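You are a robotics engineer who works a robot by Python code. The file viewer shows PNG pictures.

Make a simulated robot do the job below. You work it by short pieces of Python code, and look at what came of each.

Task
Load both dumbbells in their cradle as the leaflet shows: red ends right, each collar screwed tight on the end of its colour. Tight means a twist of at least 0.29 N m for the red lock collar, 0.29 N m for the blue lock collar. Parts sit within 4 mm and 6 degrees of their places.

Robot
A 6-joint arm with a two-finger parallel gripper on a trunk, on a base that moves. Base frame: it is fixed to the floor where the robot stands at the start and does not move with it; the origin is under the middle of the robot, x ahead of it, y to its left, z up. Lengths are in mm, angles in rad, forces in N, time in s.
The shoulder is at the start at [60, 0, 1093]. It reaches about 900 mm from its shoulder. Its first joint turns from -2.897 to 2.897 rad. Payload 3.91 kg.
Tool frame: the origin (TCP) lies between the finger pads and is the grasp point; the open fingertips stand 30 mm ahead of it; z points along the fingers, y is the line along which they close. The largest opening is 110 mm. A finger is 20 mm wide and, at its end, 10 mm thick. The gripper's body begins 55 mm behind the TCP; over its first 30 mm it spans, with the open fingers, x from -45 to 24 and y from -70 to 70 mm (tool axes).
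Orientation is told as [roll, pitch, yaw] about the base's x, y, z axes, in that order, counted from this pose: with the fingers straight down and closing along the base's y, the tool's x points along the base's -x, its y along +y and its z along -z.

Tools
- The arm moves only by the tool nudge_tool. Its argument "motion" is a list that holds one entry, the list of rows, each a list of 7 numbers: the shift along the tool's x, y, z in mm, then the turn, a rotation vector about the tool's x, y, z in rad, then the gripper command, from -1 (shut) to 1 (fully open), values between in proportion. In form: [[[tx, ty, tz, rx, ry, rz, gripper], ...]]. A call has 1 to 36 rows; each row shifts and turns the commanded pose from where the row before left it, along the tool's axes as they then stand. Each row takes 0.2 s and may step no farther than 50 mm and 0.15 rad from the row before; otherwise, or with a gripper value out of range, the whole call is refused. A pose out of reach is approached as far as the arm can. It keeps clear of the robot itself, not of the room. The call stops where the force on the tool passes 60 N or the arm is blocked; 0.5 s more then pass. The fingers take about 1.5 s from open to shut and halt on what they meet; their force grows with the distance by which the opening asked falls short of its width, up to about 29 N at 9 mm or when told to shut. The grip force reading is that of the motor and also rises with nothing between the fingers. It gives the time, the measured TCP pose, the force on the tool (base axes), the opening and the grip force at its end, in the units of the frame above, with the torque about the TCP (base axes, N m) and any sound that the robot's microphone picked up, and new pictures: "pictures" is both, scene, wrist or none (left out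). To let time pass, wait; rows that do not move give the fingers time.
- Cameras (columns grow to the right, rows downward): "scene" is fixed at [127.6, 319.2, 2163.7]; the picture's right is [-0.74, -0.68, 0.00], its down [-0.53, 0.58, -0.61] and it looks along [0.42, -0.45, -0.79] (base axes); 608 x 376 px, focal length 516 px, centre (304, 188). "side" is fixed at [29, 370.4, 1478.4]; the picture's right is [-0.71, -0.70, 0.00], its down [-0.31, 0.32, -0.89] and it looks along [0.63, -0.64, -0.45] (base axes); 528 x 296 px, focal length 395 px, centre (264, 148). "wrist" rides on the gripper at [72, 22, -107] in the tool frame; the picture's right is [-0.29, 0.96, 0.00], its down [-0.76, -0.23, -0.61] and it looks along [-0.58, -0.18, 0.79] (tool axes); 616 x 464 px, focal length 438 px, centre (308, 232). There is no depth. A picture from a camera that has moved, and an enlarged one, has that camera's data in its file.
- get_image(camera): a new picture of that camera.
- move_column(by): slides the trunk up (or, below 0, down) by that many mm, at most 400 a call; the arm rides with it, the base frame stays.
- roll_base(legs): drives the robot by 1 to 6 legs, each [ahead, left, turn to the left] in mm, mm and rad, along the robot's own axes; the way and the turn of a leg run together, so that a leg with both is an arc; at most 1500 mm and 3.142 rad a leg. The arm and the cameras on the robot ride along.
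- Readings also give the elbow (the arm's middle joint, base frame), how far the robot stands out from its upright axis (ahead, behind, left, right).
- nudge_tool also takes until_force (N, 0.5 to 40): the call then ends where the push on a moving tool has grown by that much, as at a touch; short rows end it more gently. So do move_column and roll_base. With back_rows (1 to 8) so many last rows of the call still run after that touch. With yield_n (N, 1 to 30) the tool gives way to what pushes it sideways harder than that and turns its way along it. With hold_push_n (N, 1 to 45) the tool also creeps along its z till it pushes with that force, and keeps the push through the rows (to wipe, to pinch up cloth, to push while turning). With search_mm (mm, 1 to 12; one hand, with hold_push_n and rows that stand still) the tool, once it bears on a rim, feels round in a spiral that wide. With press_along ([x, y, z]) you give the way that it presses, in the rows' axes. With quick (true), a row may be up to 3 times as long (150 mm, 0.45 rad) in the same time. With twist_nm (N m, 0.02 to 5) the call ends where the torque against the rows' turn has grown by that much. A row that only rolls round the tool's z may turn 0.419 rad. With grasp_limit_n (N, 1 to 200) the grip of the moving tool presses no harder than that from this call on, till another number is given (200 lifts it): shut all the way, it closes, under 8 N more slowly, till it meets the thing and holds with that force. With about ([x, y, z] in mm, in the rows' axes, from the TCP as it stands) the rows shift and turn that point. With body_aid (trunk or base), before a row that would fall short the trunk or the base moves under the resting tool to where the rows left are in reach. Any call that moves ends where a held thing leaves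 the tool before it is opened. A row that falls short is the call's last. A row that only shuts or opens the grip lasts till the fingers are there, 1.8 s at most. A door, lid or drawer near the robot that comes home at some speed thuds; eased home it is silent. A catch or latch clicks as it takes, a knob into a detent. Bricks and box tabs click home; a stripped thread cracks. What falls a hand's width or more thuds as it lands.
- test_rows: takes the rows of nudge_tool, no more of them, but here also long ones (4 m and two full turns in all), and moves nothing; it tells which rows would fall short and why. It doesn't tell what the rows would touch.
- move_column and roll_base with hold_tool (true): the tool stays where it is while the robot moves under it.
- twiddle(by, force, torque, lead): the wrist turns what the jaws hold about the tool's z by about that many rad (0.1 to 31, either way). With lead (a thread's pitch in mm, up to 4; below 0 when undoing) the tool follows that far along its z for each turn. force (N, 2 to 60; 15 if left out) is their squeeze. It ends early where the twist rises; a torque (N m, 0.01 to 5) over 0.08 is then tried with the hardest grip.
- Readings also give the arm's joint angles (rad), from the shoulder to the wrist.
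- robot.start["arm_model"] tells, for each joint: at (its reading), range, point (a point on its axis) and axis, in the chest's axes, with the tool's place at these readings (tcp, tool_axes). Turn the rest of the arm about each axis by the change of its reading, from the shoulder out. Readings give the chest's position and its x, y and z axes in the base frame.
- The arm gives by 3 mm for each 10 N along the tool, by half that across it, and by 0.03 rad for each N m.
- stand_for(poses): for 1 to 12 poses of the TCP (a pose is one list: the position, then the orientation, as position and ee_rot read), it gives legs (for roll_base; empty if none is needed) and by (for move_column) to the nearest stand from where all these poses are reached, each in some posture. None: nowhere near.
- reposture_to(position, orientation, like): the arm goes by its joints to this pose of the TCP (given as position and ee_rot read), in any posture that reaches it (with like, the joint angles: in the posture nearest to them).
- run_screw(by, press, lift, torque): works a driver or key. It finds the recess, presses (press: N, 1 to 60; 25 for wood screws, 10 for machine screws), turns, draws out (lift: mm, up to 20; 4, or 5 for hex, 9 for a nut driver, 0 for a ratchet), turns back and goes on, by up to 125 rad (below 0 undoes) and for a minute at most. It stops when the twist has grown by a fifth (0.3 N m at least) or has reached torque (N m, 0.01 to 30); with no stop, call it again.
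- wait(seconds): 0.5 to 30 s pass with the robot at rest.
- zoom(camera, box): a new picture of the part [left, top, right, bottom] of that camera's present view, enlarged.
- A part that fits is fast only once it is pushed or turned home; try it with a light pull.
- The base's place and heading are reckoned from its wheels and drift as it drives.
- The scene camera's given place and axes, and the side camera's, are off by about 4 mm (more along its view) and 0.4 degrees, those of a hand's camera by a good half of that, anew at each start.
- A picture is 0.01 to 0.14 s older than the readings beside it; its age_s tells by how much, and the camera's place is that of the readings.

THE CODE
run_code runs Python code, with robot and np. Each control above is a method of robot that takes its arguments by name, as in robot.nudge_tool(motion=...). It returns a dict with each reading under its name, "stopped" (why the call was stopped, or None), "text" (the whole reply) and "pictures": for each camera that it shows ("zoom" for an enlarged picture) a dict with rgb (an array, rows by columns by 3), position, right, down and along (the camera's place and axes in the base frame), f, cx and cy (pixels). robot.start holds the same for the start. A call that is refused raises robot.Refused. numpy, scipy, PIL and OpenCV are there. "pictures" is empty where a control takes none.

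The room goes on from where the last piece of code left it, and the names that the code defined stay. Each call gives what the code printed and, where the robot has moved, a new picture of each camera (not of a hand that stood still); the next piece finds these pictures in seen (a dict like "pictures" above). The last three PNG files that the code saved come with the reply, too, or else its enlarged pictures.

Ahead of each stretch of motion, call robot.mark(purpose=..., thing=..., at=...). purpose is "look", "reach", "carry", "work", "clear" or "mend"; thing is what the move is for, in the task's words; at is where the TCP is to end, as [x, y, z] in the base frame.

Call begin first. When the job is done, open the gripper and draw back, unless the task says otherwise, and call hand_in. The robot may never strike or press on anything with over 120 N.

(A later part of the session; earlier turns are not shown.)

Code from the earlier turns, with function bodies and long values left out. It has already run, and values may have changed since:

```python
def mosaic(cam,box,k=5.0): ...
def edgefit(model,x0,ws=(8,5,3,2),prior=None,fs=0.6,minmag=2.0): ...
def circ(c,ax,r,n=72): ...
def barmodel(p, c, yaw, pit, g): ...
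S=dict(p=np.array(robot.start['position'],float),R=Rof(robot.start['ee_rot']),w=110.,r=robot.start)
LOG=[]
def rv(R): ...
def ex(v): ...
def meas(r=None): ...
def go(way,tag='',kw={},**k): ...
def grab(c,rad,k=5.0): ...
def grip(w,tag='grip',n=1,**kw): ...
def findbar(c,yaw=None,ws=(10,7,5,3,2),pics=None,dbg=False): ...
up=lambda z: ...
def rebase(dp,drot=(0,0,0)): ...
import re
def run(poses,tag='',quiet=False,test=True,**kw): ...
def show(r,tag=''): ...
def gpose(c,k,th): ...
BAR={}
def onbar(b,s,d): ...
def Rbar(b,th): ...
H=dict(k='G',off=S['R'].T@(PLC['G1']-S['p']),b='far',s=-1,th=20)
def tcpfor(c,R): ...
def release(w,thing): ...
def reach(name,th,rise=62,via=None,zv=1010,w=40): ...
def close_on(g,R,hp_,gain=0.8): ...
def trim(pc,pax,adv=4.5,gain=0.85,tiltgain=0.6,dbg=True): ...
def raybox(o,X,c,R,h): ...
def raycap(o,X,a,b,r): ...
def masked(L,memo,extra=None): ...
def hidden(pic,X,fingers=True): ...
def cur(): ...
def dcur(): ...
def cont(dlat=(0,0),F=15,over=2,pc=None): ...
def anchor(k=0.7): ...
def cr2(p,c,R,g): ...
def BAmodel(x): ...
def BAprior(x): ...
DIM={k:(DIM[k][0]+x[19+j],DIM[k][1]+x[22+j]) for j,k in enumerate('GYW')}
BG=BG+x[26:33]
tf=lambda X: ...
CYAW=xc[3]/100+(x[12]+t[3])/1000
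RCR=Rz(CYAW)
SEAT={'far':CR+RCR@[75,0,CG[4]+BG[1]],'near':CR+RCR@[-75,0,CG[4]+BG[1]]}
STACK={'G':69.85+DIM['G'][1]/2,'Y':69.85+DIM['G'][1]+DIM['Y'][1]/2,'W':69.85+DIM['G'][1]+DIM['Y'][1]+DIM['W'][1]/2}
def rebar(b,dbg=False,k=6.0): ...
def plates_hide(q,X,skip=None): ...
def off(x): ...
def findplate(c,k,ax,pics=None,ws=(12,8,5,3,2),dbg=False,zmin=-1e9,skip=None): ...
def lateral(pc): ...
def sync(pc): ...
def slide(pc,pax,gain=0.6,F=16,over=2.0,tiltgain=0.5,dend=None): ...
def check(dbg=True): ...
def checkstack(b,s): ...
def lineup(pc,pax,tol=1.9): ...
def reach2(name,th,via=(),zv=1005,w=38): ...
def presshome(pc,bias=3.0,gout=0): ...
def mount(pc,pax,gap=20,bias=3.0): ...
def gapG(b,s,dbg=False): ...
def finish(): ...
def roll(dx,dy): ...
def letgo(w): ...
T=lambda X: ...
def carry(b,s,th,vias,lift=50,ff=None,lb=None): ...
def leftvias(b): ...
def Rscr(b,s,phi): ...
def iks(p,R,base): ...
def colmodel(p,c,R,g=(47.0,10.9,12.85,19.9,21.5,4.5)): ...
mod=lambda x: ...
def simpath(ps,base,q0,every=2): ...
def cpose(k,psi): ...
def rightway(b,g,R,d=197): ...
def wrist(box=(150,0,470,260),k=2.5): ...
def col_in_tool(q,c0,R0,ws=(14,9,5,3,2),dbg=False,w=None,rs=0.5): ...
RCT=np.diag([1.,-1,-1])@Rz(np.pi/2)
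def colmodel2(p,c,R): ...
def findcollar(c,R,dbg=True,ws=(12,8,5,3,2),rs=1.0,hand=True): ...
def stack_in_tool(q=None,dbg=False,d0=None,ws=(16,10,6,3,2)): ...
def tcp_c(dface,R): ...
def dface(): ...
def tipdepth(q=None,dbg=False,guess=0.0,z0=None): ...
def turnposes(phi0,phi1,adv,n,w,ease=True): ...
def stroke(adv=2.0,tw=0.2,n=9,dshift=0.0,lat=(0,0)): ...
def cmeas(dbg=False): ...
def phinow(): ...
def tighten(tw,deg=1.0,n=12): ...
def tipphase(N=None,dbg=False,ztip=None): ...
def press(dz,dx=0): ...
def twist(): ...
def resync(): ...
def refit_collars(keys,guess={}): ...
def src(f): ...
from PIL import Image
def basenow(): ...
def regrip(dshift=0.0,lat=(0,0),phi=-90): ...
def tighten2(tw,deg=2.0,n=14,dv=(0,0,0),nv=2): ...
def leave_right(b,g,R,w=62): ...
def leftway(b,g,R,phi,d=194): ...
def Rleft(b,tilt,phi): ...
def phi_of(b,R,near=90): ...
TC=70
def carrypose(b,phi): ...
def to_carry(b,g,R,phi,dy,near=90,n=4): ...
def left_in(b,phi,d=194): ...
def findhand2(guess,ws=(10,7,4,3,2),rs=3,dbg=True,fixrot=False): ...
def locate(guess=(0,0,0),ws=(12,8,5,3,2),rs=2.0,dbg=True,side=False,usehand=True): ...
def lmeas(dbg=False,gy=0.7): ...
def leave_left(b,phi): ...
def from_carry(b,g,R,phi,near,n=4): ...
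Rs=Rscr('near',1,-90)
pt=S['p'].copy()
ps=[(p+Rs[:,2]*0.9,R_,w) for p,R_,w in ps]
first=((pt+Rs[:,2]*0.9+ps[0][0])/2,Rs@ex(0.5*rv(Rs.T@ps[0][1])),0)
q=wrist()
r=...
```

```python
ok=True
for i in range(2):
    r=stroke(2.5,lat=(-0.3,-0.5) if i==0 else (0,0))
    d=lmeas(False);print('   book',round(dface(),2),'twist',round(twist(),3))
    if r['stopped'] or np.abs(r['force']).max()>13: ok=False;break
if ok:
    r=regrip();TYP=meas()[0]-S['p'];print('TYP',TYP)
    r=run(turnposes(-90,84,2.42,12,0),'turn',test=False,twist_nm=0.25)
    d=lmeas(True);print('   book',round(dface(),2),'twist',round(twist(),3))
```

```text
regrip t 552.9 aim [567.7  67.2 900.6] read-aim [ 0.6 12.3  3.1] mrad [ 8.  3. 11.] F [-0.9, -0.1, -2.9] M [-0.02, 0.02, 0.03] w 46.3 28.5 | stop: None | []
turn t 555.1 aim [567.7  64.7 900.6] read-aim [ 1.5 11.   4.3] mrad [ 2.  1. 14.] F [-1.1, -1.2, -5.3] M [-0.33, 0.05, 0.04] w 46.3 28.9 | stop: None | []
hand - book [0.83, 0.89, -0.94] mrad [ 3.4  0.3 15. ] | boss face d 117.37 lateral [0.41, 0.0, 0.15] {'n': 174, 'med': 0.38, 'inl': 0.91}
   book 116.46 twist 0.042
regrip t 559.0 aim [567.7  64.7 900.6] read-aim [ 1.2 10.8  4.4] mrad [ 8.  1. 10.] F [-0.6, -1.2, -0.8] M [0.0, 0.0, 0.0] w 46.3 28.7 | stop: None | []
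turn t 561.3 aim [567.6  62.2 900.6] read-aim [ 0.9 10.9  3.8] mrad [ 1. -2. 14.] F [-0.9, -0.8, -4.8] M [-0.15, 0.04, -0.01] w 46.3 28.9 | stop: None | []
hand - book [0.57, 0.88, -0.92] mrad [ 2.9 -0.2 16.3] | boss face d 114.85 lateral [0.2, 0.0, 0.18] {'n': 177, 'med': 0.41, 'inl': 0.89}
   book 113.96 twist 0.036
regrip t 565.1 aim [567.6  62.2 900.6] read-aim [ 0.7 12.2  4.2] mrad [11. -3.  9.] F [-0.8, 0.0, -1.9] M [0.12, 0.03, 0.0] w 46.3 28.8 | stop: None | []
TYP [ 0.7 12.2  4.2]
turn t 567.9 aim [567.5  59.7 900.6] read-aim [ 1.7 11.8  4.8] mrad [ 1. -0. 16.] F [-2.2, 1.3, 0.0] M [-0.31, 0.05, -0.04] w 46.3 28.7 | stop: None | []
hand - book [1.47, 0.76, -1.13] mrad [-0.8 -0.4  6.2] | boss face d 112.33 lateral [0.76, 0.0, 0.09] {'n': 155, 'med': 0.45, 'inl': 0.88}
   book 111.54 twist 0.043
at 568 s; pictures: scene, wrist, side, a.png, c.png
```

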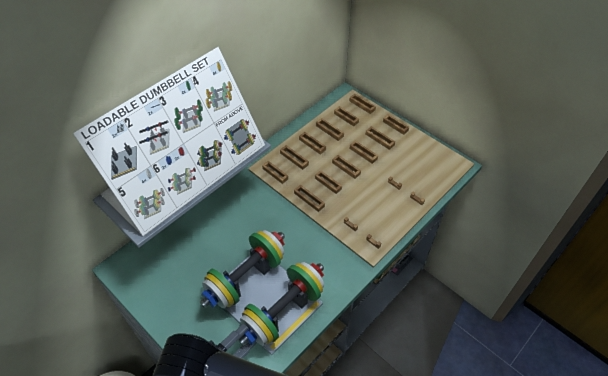

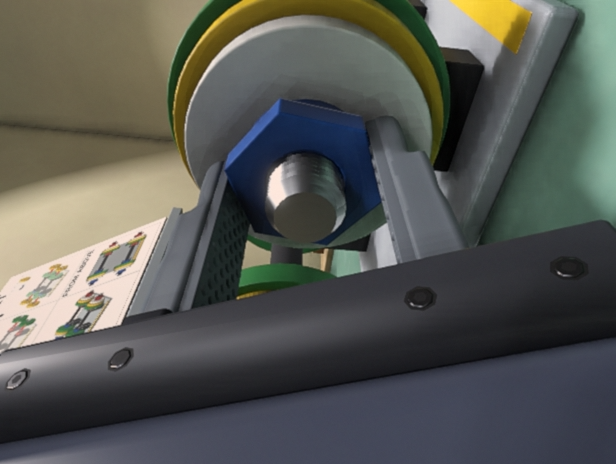

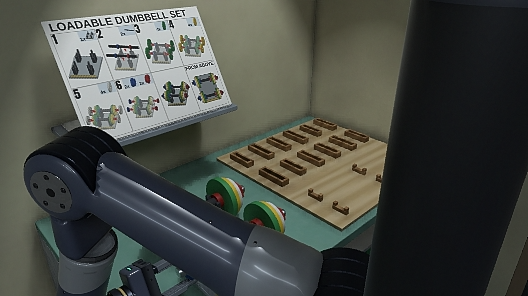

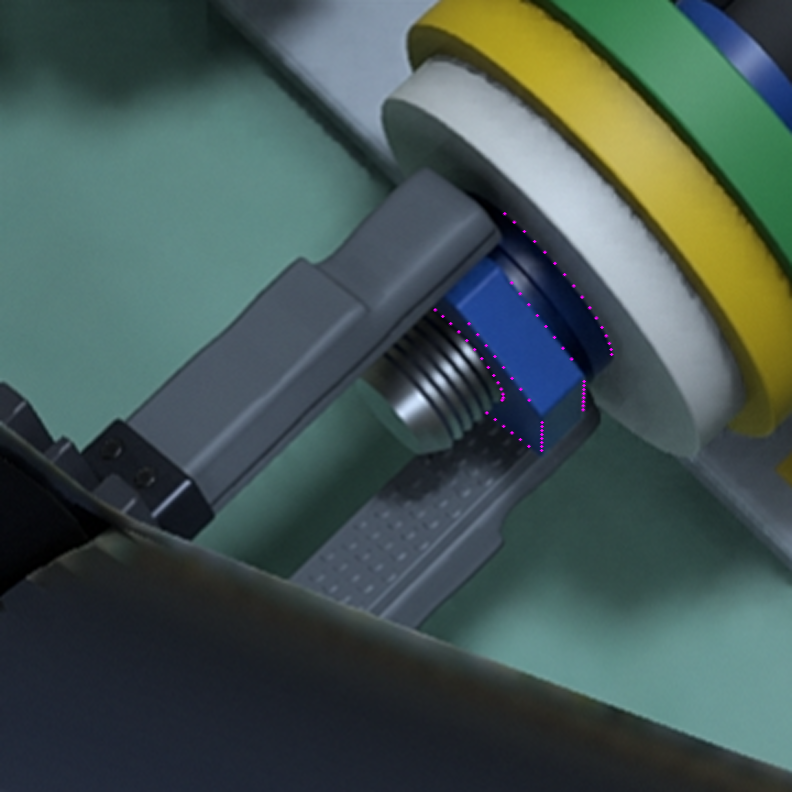

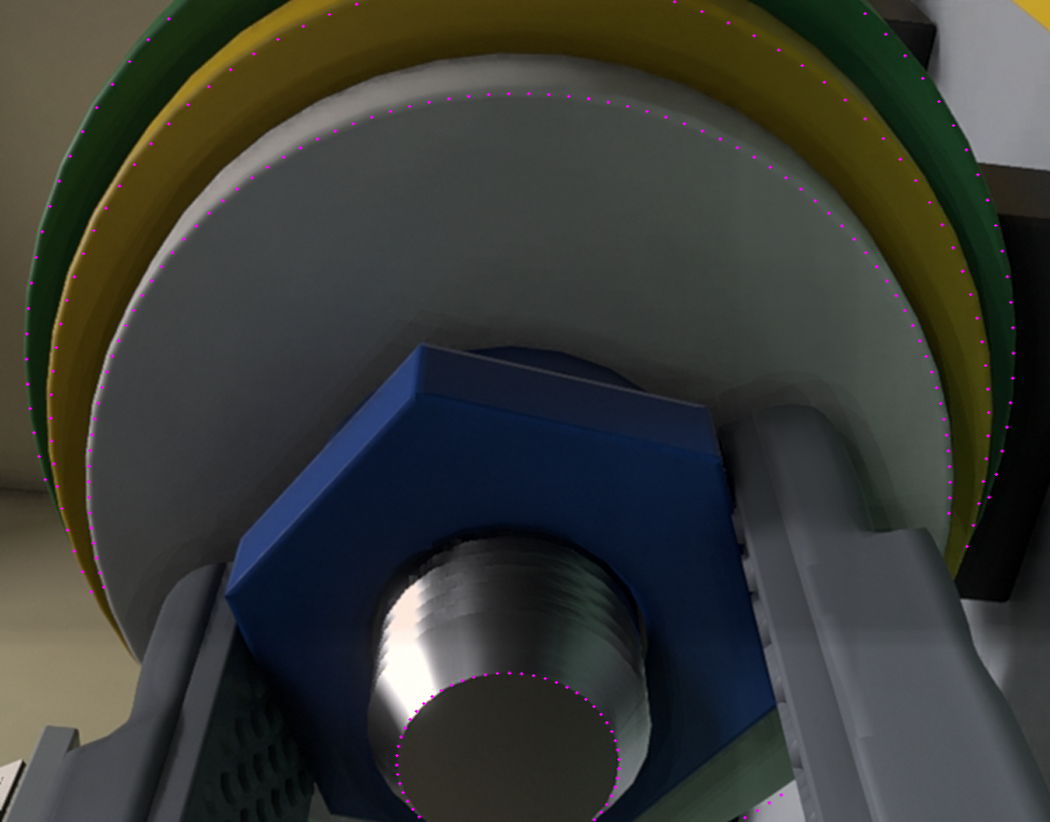

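```python
r=press(-3.8,-0.4);print('twist',twist());ph1=tipphase(24)
Fz=r['force'][2]
if 5<Fz<26:
    r=tighten2(0.45,deg=2,n=16,dv=(0,0,float(np.clip(-(15-Fz)/3.3,-2.5,1))))
    tipphase(24)
```

```text
press down t 568.9 aim [567.1  59.8 896.8] read-aim [ 2.  11.7  8.4] mrad [-0. -3. 15.] F [2.3, 0.7, 12.9] M [-0.18, 0.05, -0.01] w 46.3 29.1 | stop: None | []
twist 0.045643836376818965
facets N 24 amp 0.033 phase deg -1.4 of 15.0 [0.98, 0.42, 9.26] {'n': 111, 'med': 0.49, 'inl': 0.8}
tighten t 571.9 aim [567.1  59.5 896.2] read-aim [ 1.1 12.1  8.5] mrad [-10.  -3.  11.] F [0.1, -0.2, 2.5] M [0.0, 0.1, -0.02] w 46.3 29.3 | stop: stopped in row 10: the torque grew by the amount asked; the commanded pose is now the measured one | []
turned deg 17.48 twist 0.1 phi 101.3
facets N 24 amp 0.031 phase deg 0.25 of 15.0 [1.17, 0.25, 9.3] {'n': 114, 'med': 0.48, 'inl': 0.81}
at 572 s; pictures: scene, wrist, side, 2035_zoom.png, 2037_zoom.png
```

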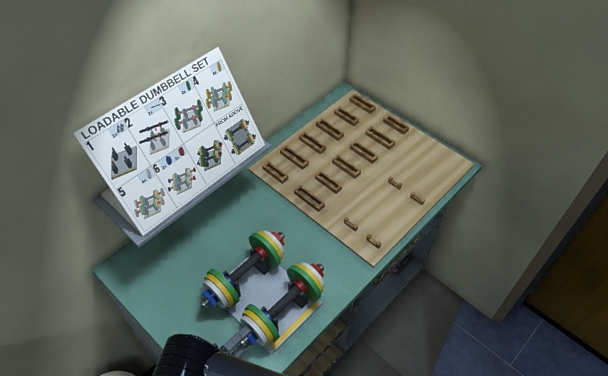

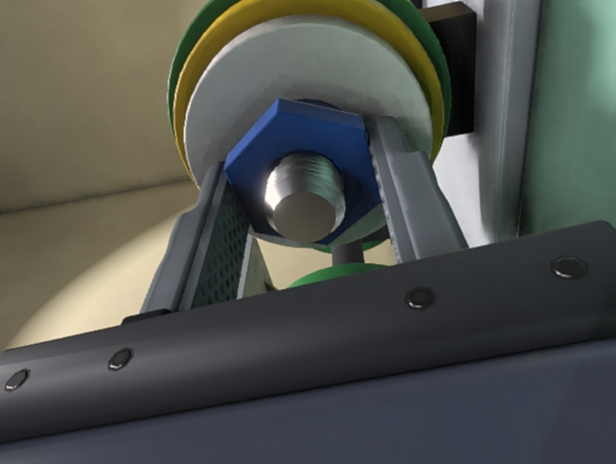

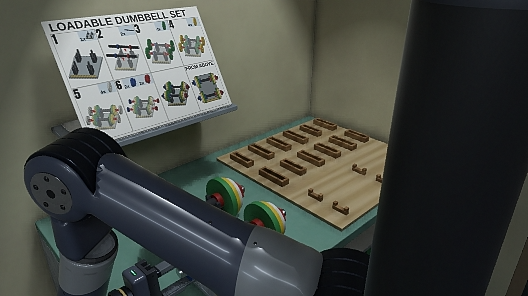

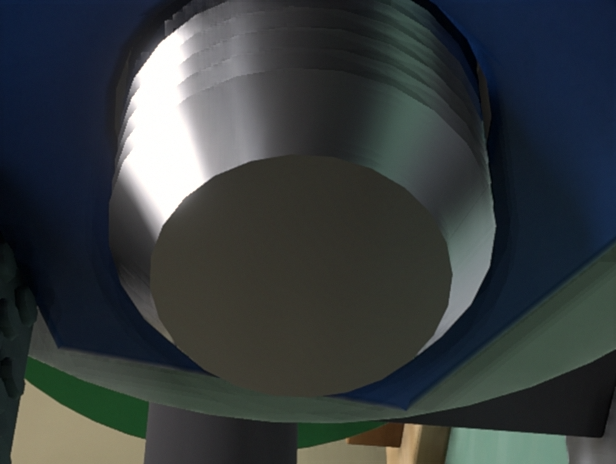

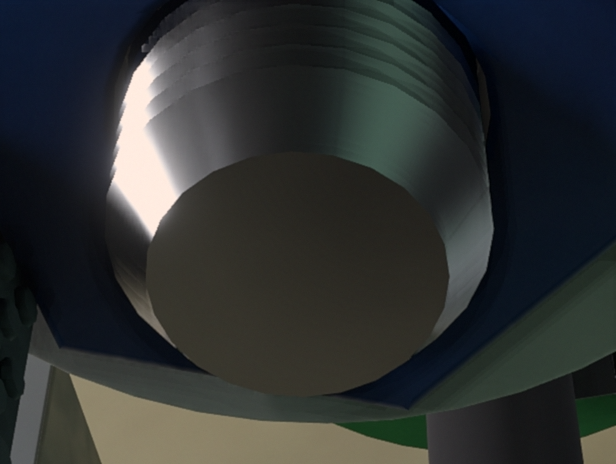

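```python
resync();S['p']=tcp_c(111.9,S['R'])+[0.3,0,0]
ax=BAR['near'][1];p0=S['p'].copy();pe=p0+ax*105+up(150)
robot.mark(purpose='clear',thing='blue lock collar',at=[float(v) for v in pe])
r=run([(S['p'],S['R'],64)],'open',test=False)
assert r['grip_width']>58
way=[dict(p=p0+ax*24,b=8,v=16),dict(p=p0+ax*50+up(8),b=10,v=22),dict(p=p0+ax*76+up(45),b=25,w=80),dict(p=pe,R=Rleft('near',TC,phinow()),w=110)]
r=go(way,'back and up')
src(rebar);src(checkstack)
```

```text
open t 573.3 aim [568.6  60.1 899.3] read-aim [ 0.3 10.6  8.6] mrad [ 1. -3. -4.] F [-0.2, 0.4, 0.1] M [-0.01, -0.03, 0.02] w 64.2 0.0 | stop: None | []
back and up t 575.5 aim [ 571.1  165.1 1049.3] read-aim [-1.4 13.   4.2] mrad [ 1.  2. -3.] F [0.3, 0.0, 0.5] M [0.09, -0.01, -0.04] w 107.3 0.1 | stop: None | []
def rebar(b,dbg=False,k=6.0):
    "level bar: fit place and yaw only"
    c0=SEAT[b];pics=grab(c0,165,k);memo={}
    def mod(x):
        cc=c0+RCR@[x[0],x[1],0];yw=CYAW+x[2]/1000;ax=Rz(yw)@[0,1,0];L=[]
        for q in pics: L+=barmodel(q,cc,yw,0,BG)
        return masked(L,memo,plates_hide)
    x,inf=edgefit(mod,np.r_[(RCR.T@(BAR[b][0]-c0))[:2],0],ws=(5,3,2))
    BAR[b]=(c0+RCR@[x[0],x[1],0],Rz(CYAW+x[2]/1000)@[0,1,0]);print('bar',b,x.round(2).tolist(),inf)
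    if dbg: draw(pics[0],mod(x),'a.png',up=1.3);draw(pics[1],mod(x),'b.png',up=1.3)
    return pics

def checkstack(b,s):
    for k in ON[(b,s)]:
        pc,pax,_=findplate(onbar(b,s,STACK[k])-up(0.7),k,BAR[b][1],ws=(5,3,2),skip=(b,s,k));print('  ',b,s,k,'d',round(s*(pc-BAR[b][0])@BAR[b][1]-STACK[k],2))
at 575 s; pictures: scene, wrist, side
```

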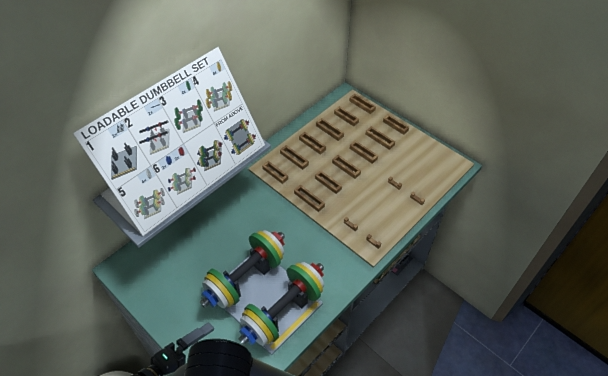

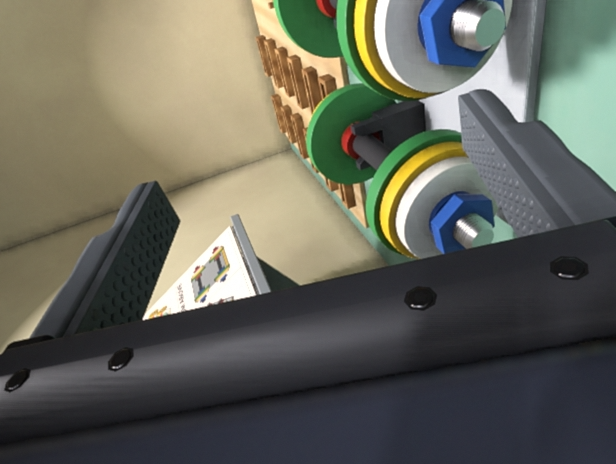

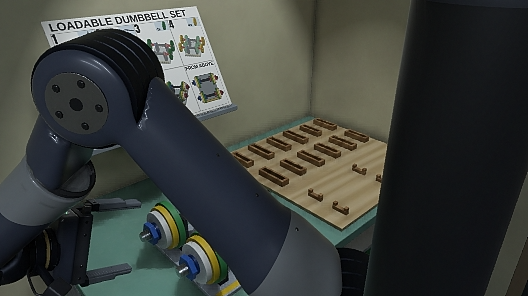

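```python
old={b:(BAR[b][0].copy(),BAR[b][1].copy()) for b in BAR}
for b in('far','near'):
    pics=grab(SEAT[b],165,6.0)[:1];memo={};c0=SEAT[b]
    def mod(x):
        cc=c0+RCR@[x[0],x[1],0];yw=CYAW+x[2]/1000
        return masked(barmodel(pics[0],cc,yw,0,BG),memo,plates_hide)
    x,inf=edgefit(mod,np.r_[(RCR.T@(BAR[b][0]-c0))[:2],0],ws=(5,3,2))
    print('bar',b,'off its seat (across, along, yaw mrad)',x.round(2).tolist(),inf)
    # plates and collars: shift along the bar only, scene camera
    for s in(-1,1):
        q=grab(onbar(b,s,105),75,6.0)[0];a=s*BAR[b][1];out=[]
        for k in 'GYW':
            memo={}
            def modp(x):
                L=[]
                for f in(-1,1):
                    X,T,_=circ(onbar(b,s,STACK[k]+x[0]+f*DIM[k][1]/2)-up(0.85),a,DIM[k][0],120)
                    n=X-X.mean(0);m=(n@(q['position']-X.mean(0)))/np.linalg.norm(n,axis=1)/np.linalg.norm(q['position']-X.mean(0))>0.35
                    L.append((q,X,T,m))
                return L
            x,inf=edgefit(modp,[0.],ws=(5,3,2));out.append((k,round(x[0],2),inf['inl']))
        print('  ',b,'right' if s<0 else 'left',out)
im=mosaic('scene',[185,215,345,365],6.0);Image.fromarray(np.array(im['rgb']).astype('uint8')).save('a.png')
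im=mosaic('scene',[70,45,275,240],5.0);Image.fromarray(np.array(im['rgb']).astype('uint8')).save('b.png')
im=mosaic('side',[125,190,245,296],7.0);Image.fromarray(np.array(im['rgb']).astype('uint8')).save('c.png')
```

```text
bar far off its seat (across, along, yaw mrad) [-0.12, 0.54, 5.63] {'n': 104, 'med': 0.14, 'inl': 0.95}
   far right [('G', np.float64(0.25), 1.0), ('Y', np.float64(0.21), 1.0), ('W', np.float64(0.43), 0.94)]
   far left [('G', np.float64(0.34), 1.0), ('Y', np.float64(0.43), 0.78), ('W', np.float64(0.48), 0.84)]
bar near off its seat (across, along, yaw mrad) [0.83, -1.0, 0.3] {'n': 95, 'med': 0.09, 'inl': 0.97}
   near right [('G', np.float64(0.19), 1.0), ('Y', np.float64(0.19), 1.0), ('W', np.float64(0.29), 1.0)]
   near left [('G', np.float64(0.56), 0.99), ('Y', np.float64(0.68), 0.82), ('W', np.float64(0.71), 0.87)]
at 575 s; pictures: a.png, b.png, c.png
```

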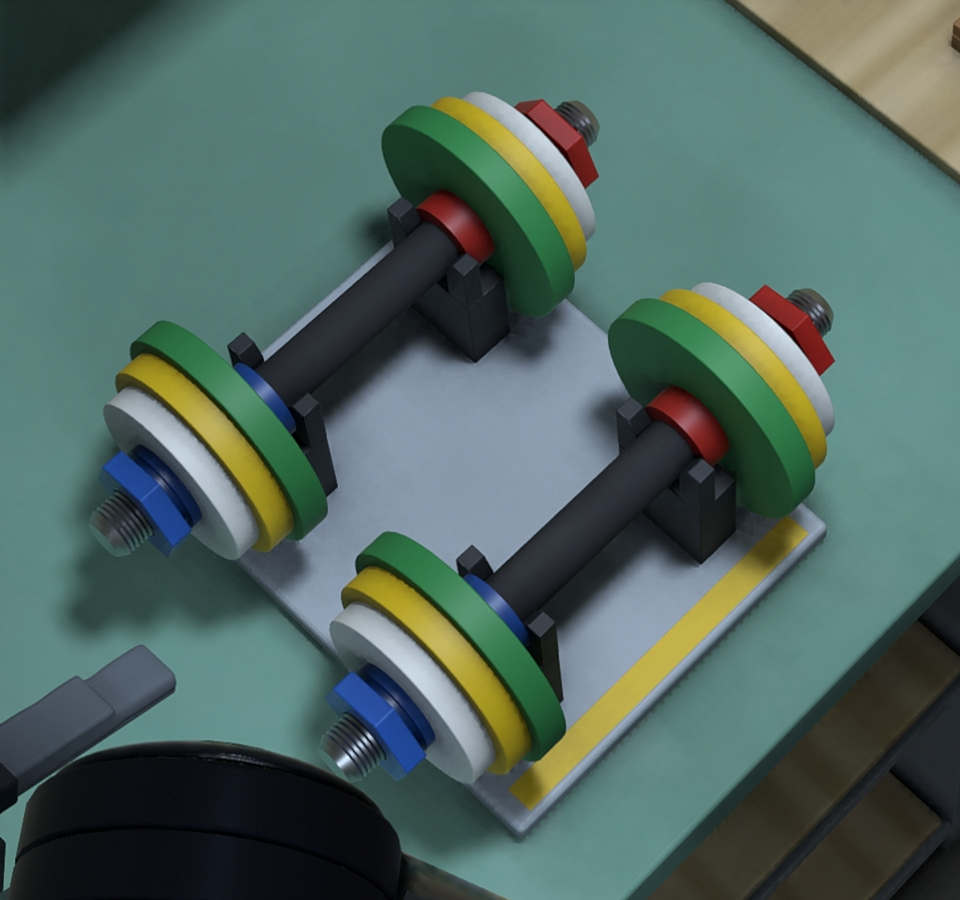

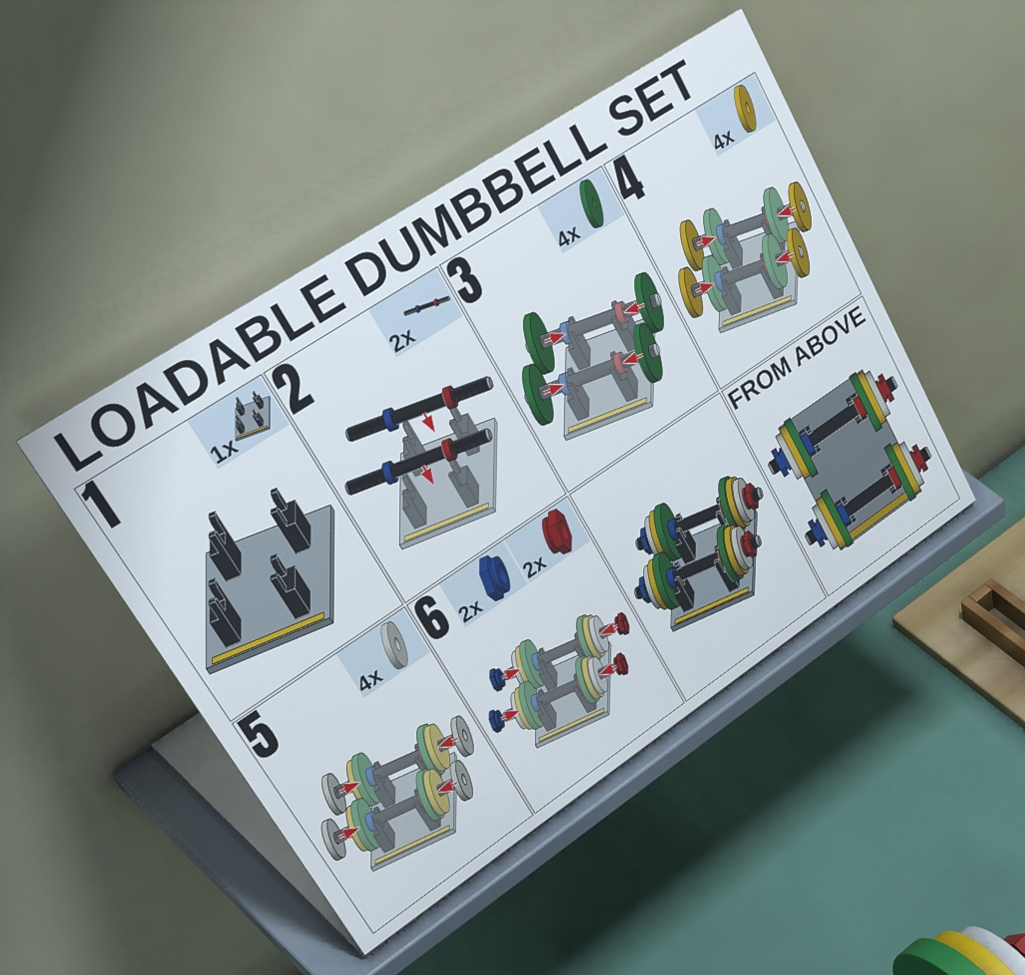

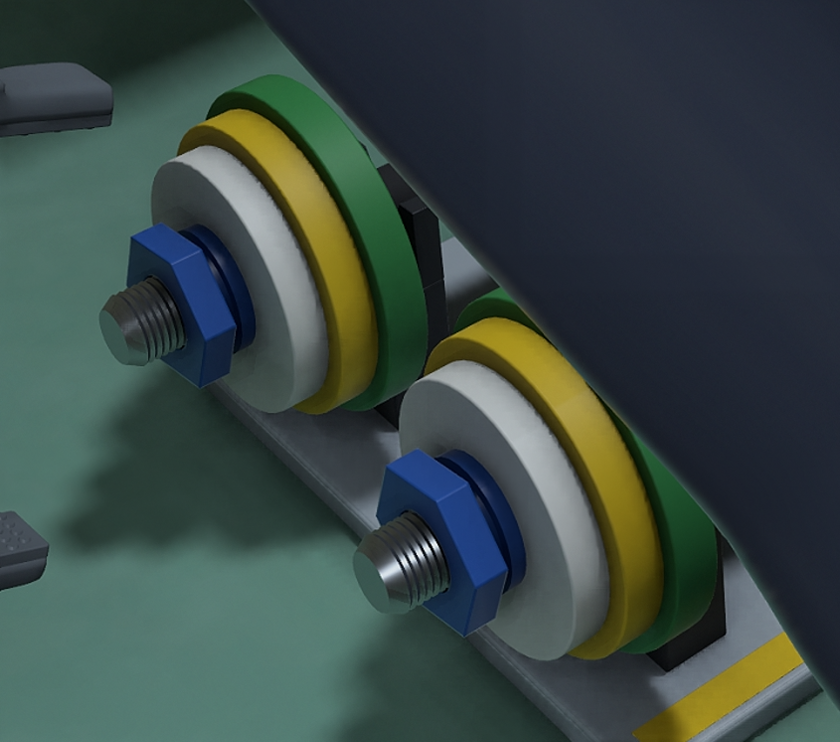

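```python
for t,x in LOG:
    for l in x.split('\n'):
        if re.search('sound|heard|click|thud|crack|bump|blocked|60 N',l): print(t,'|',l[:200])
print(len(LOG),'moves; largest end force',max(np.linalg.norm(eval(re.search(r'force: (\[.*\])',x).group(1))) for t,x in LOG if re.search(r'force: \[',x)).round(1))
```

```text
225 moves; largest end force 18.1
at 575 s; pictures: none, as the robot has not moved
```

Request:
hand_in()

```text
Handed in.
```

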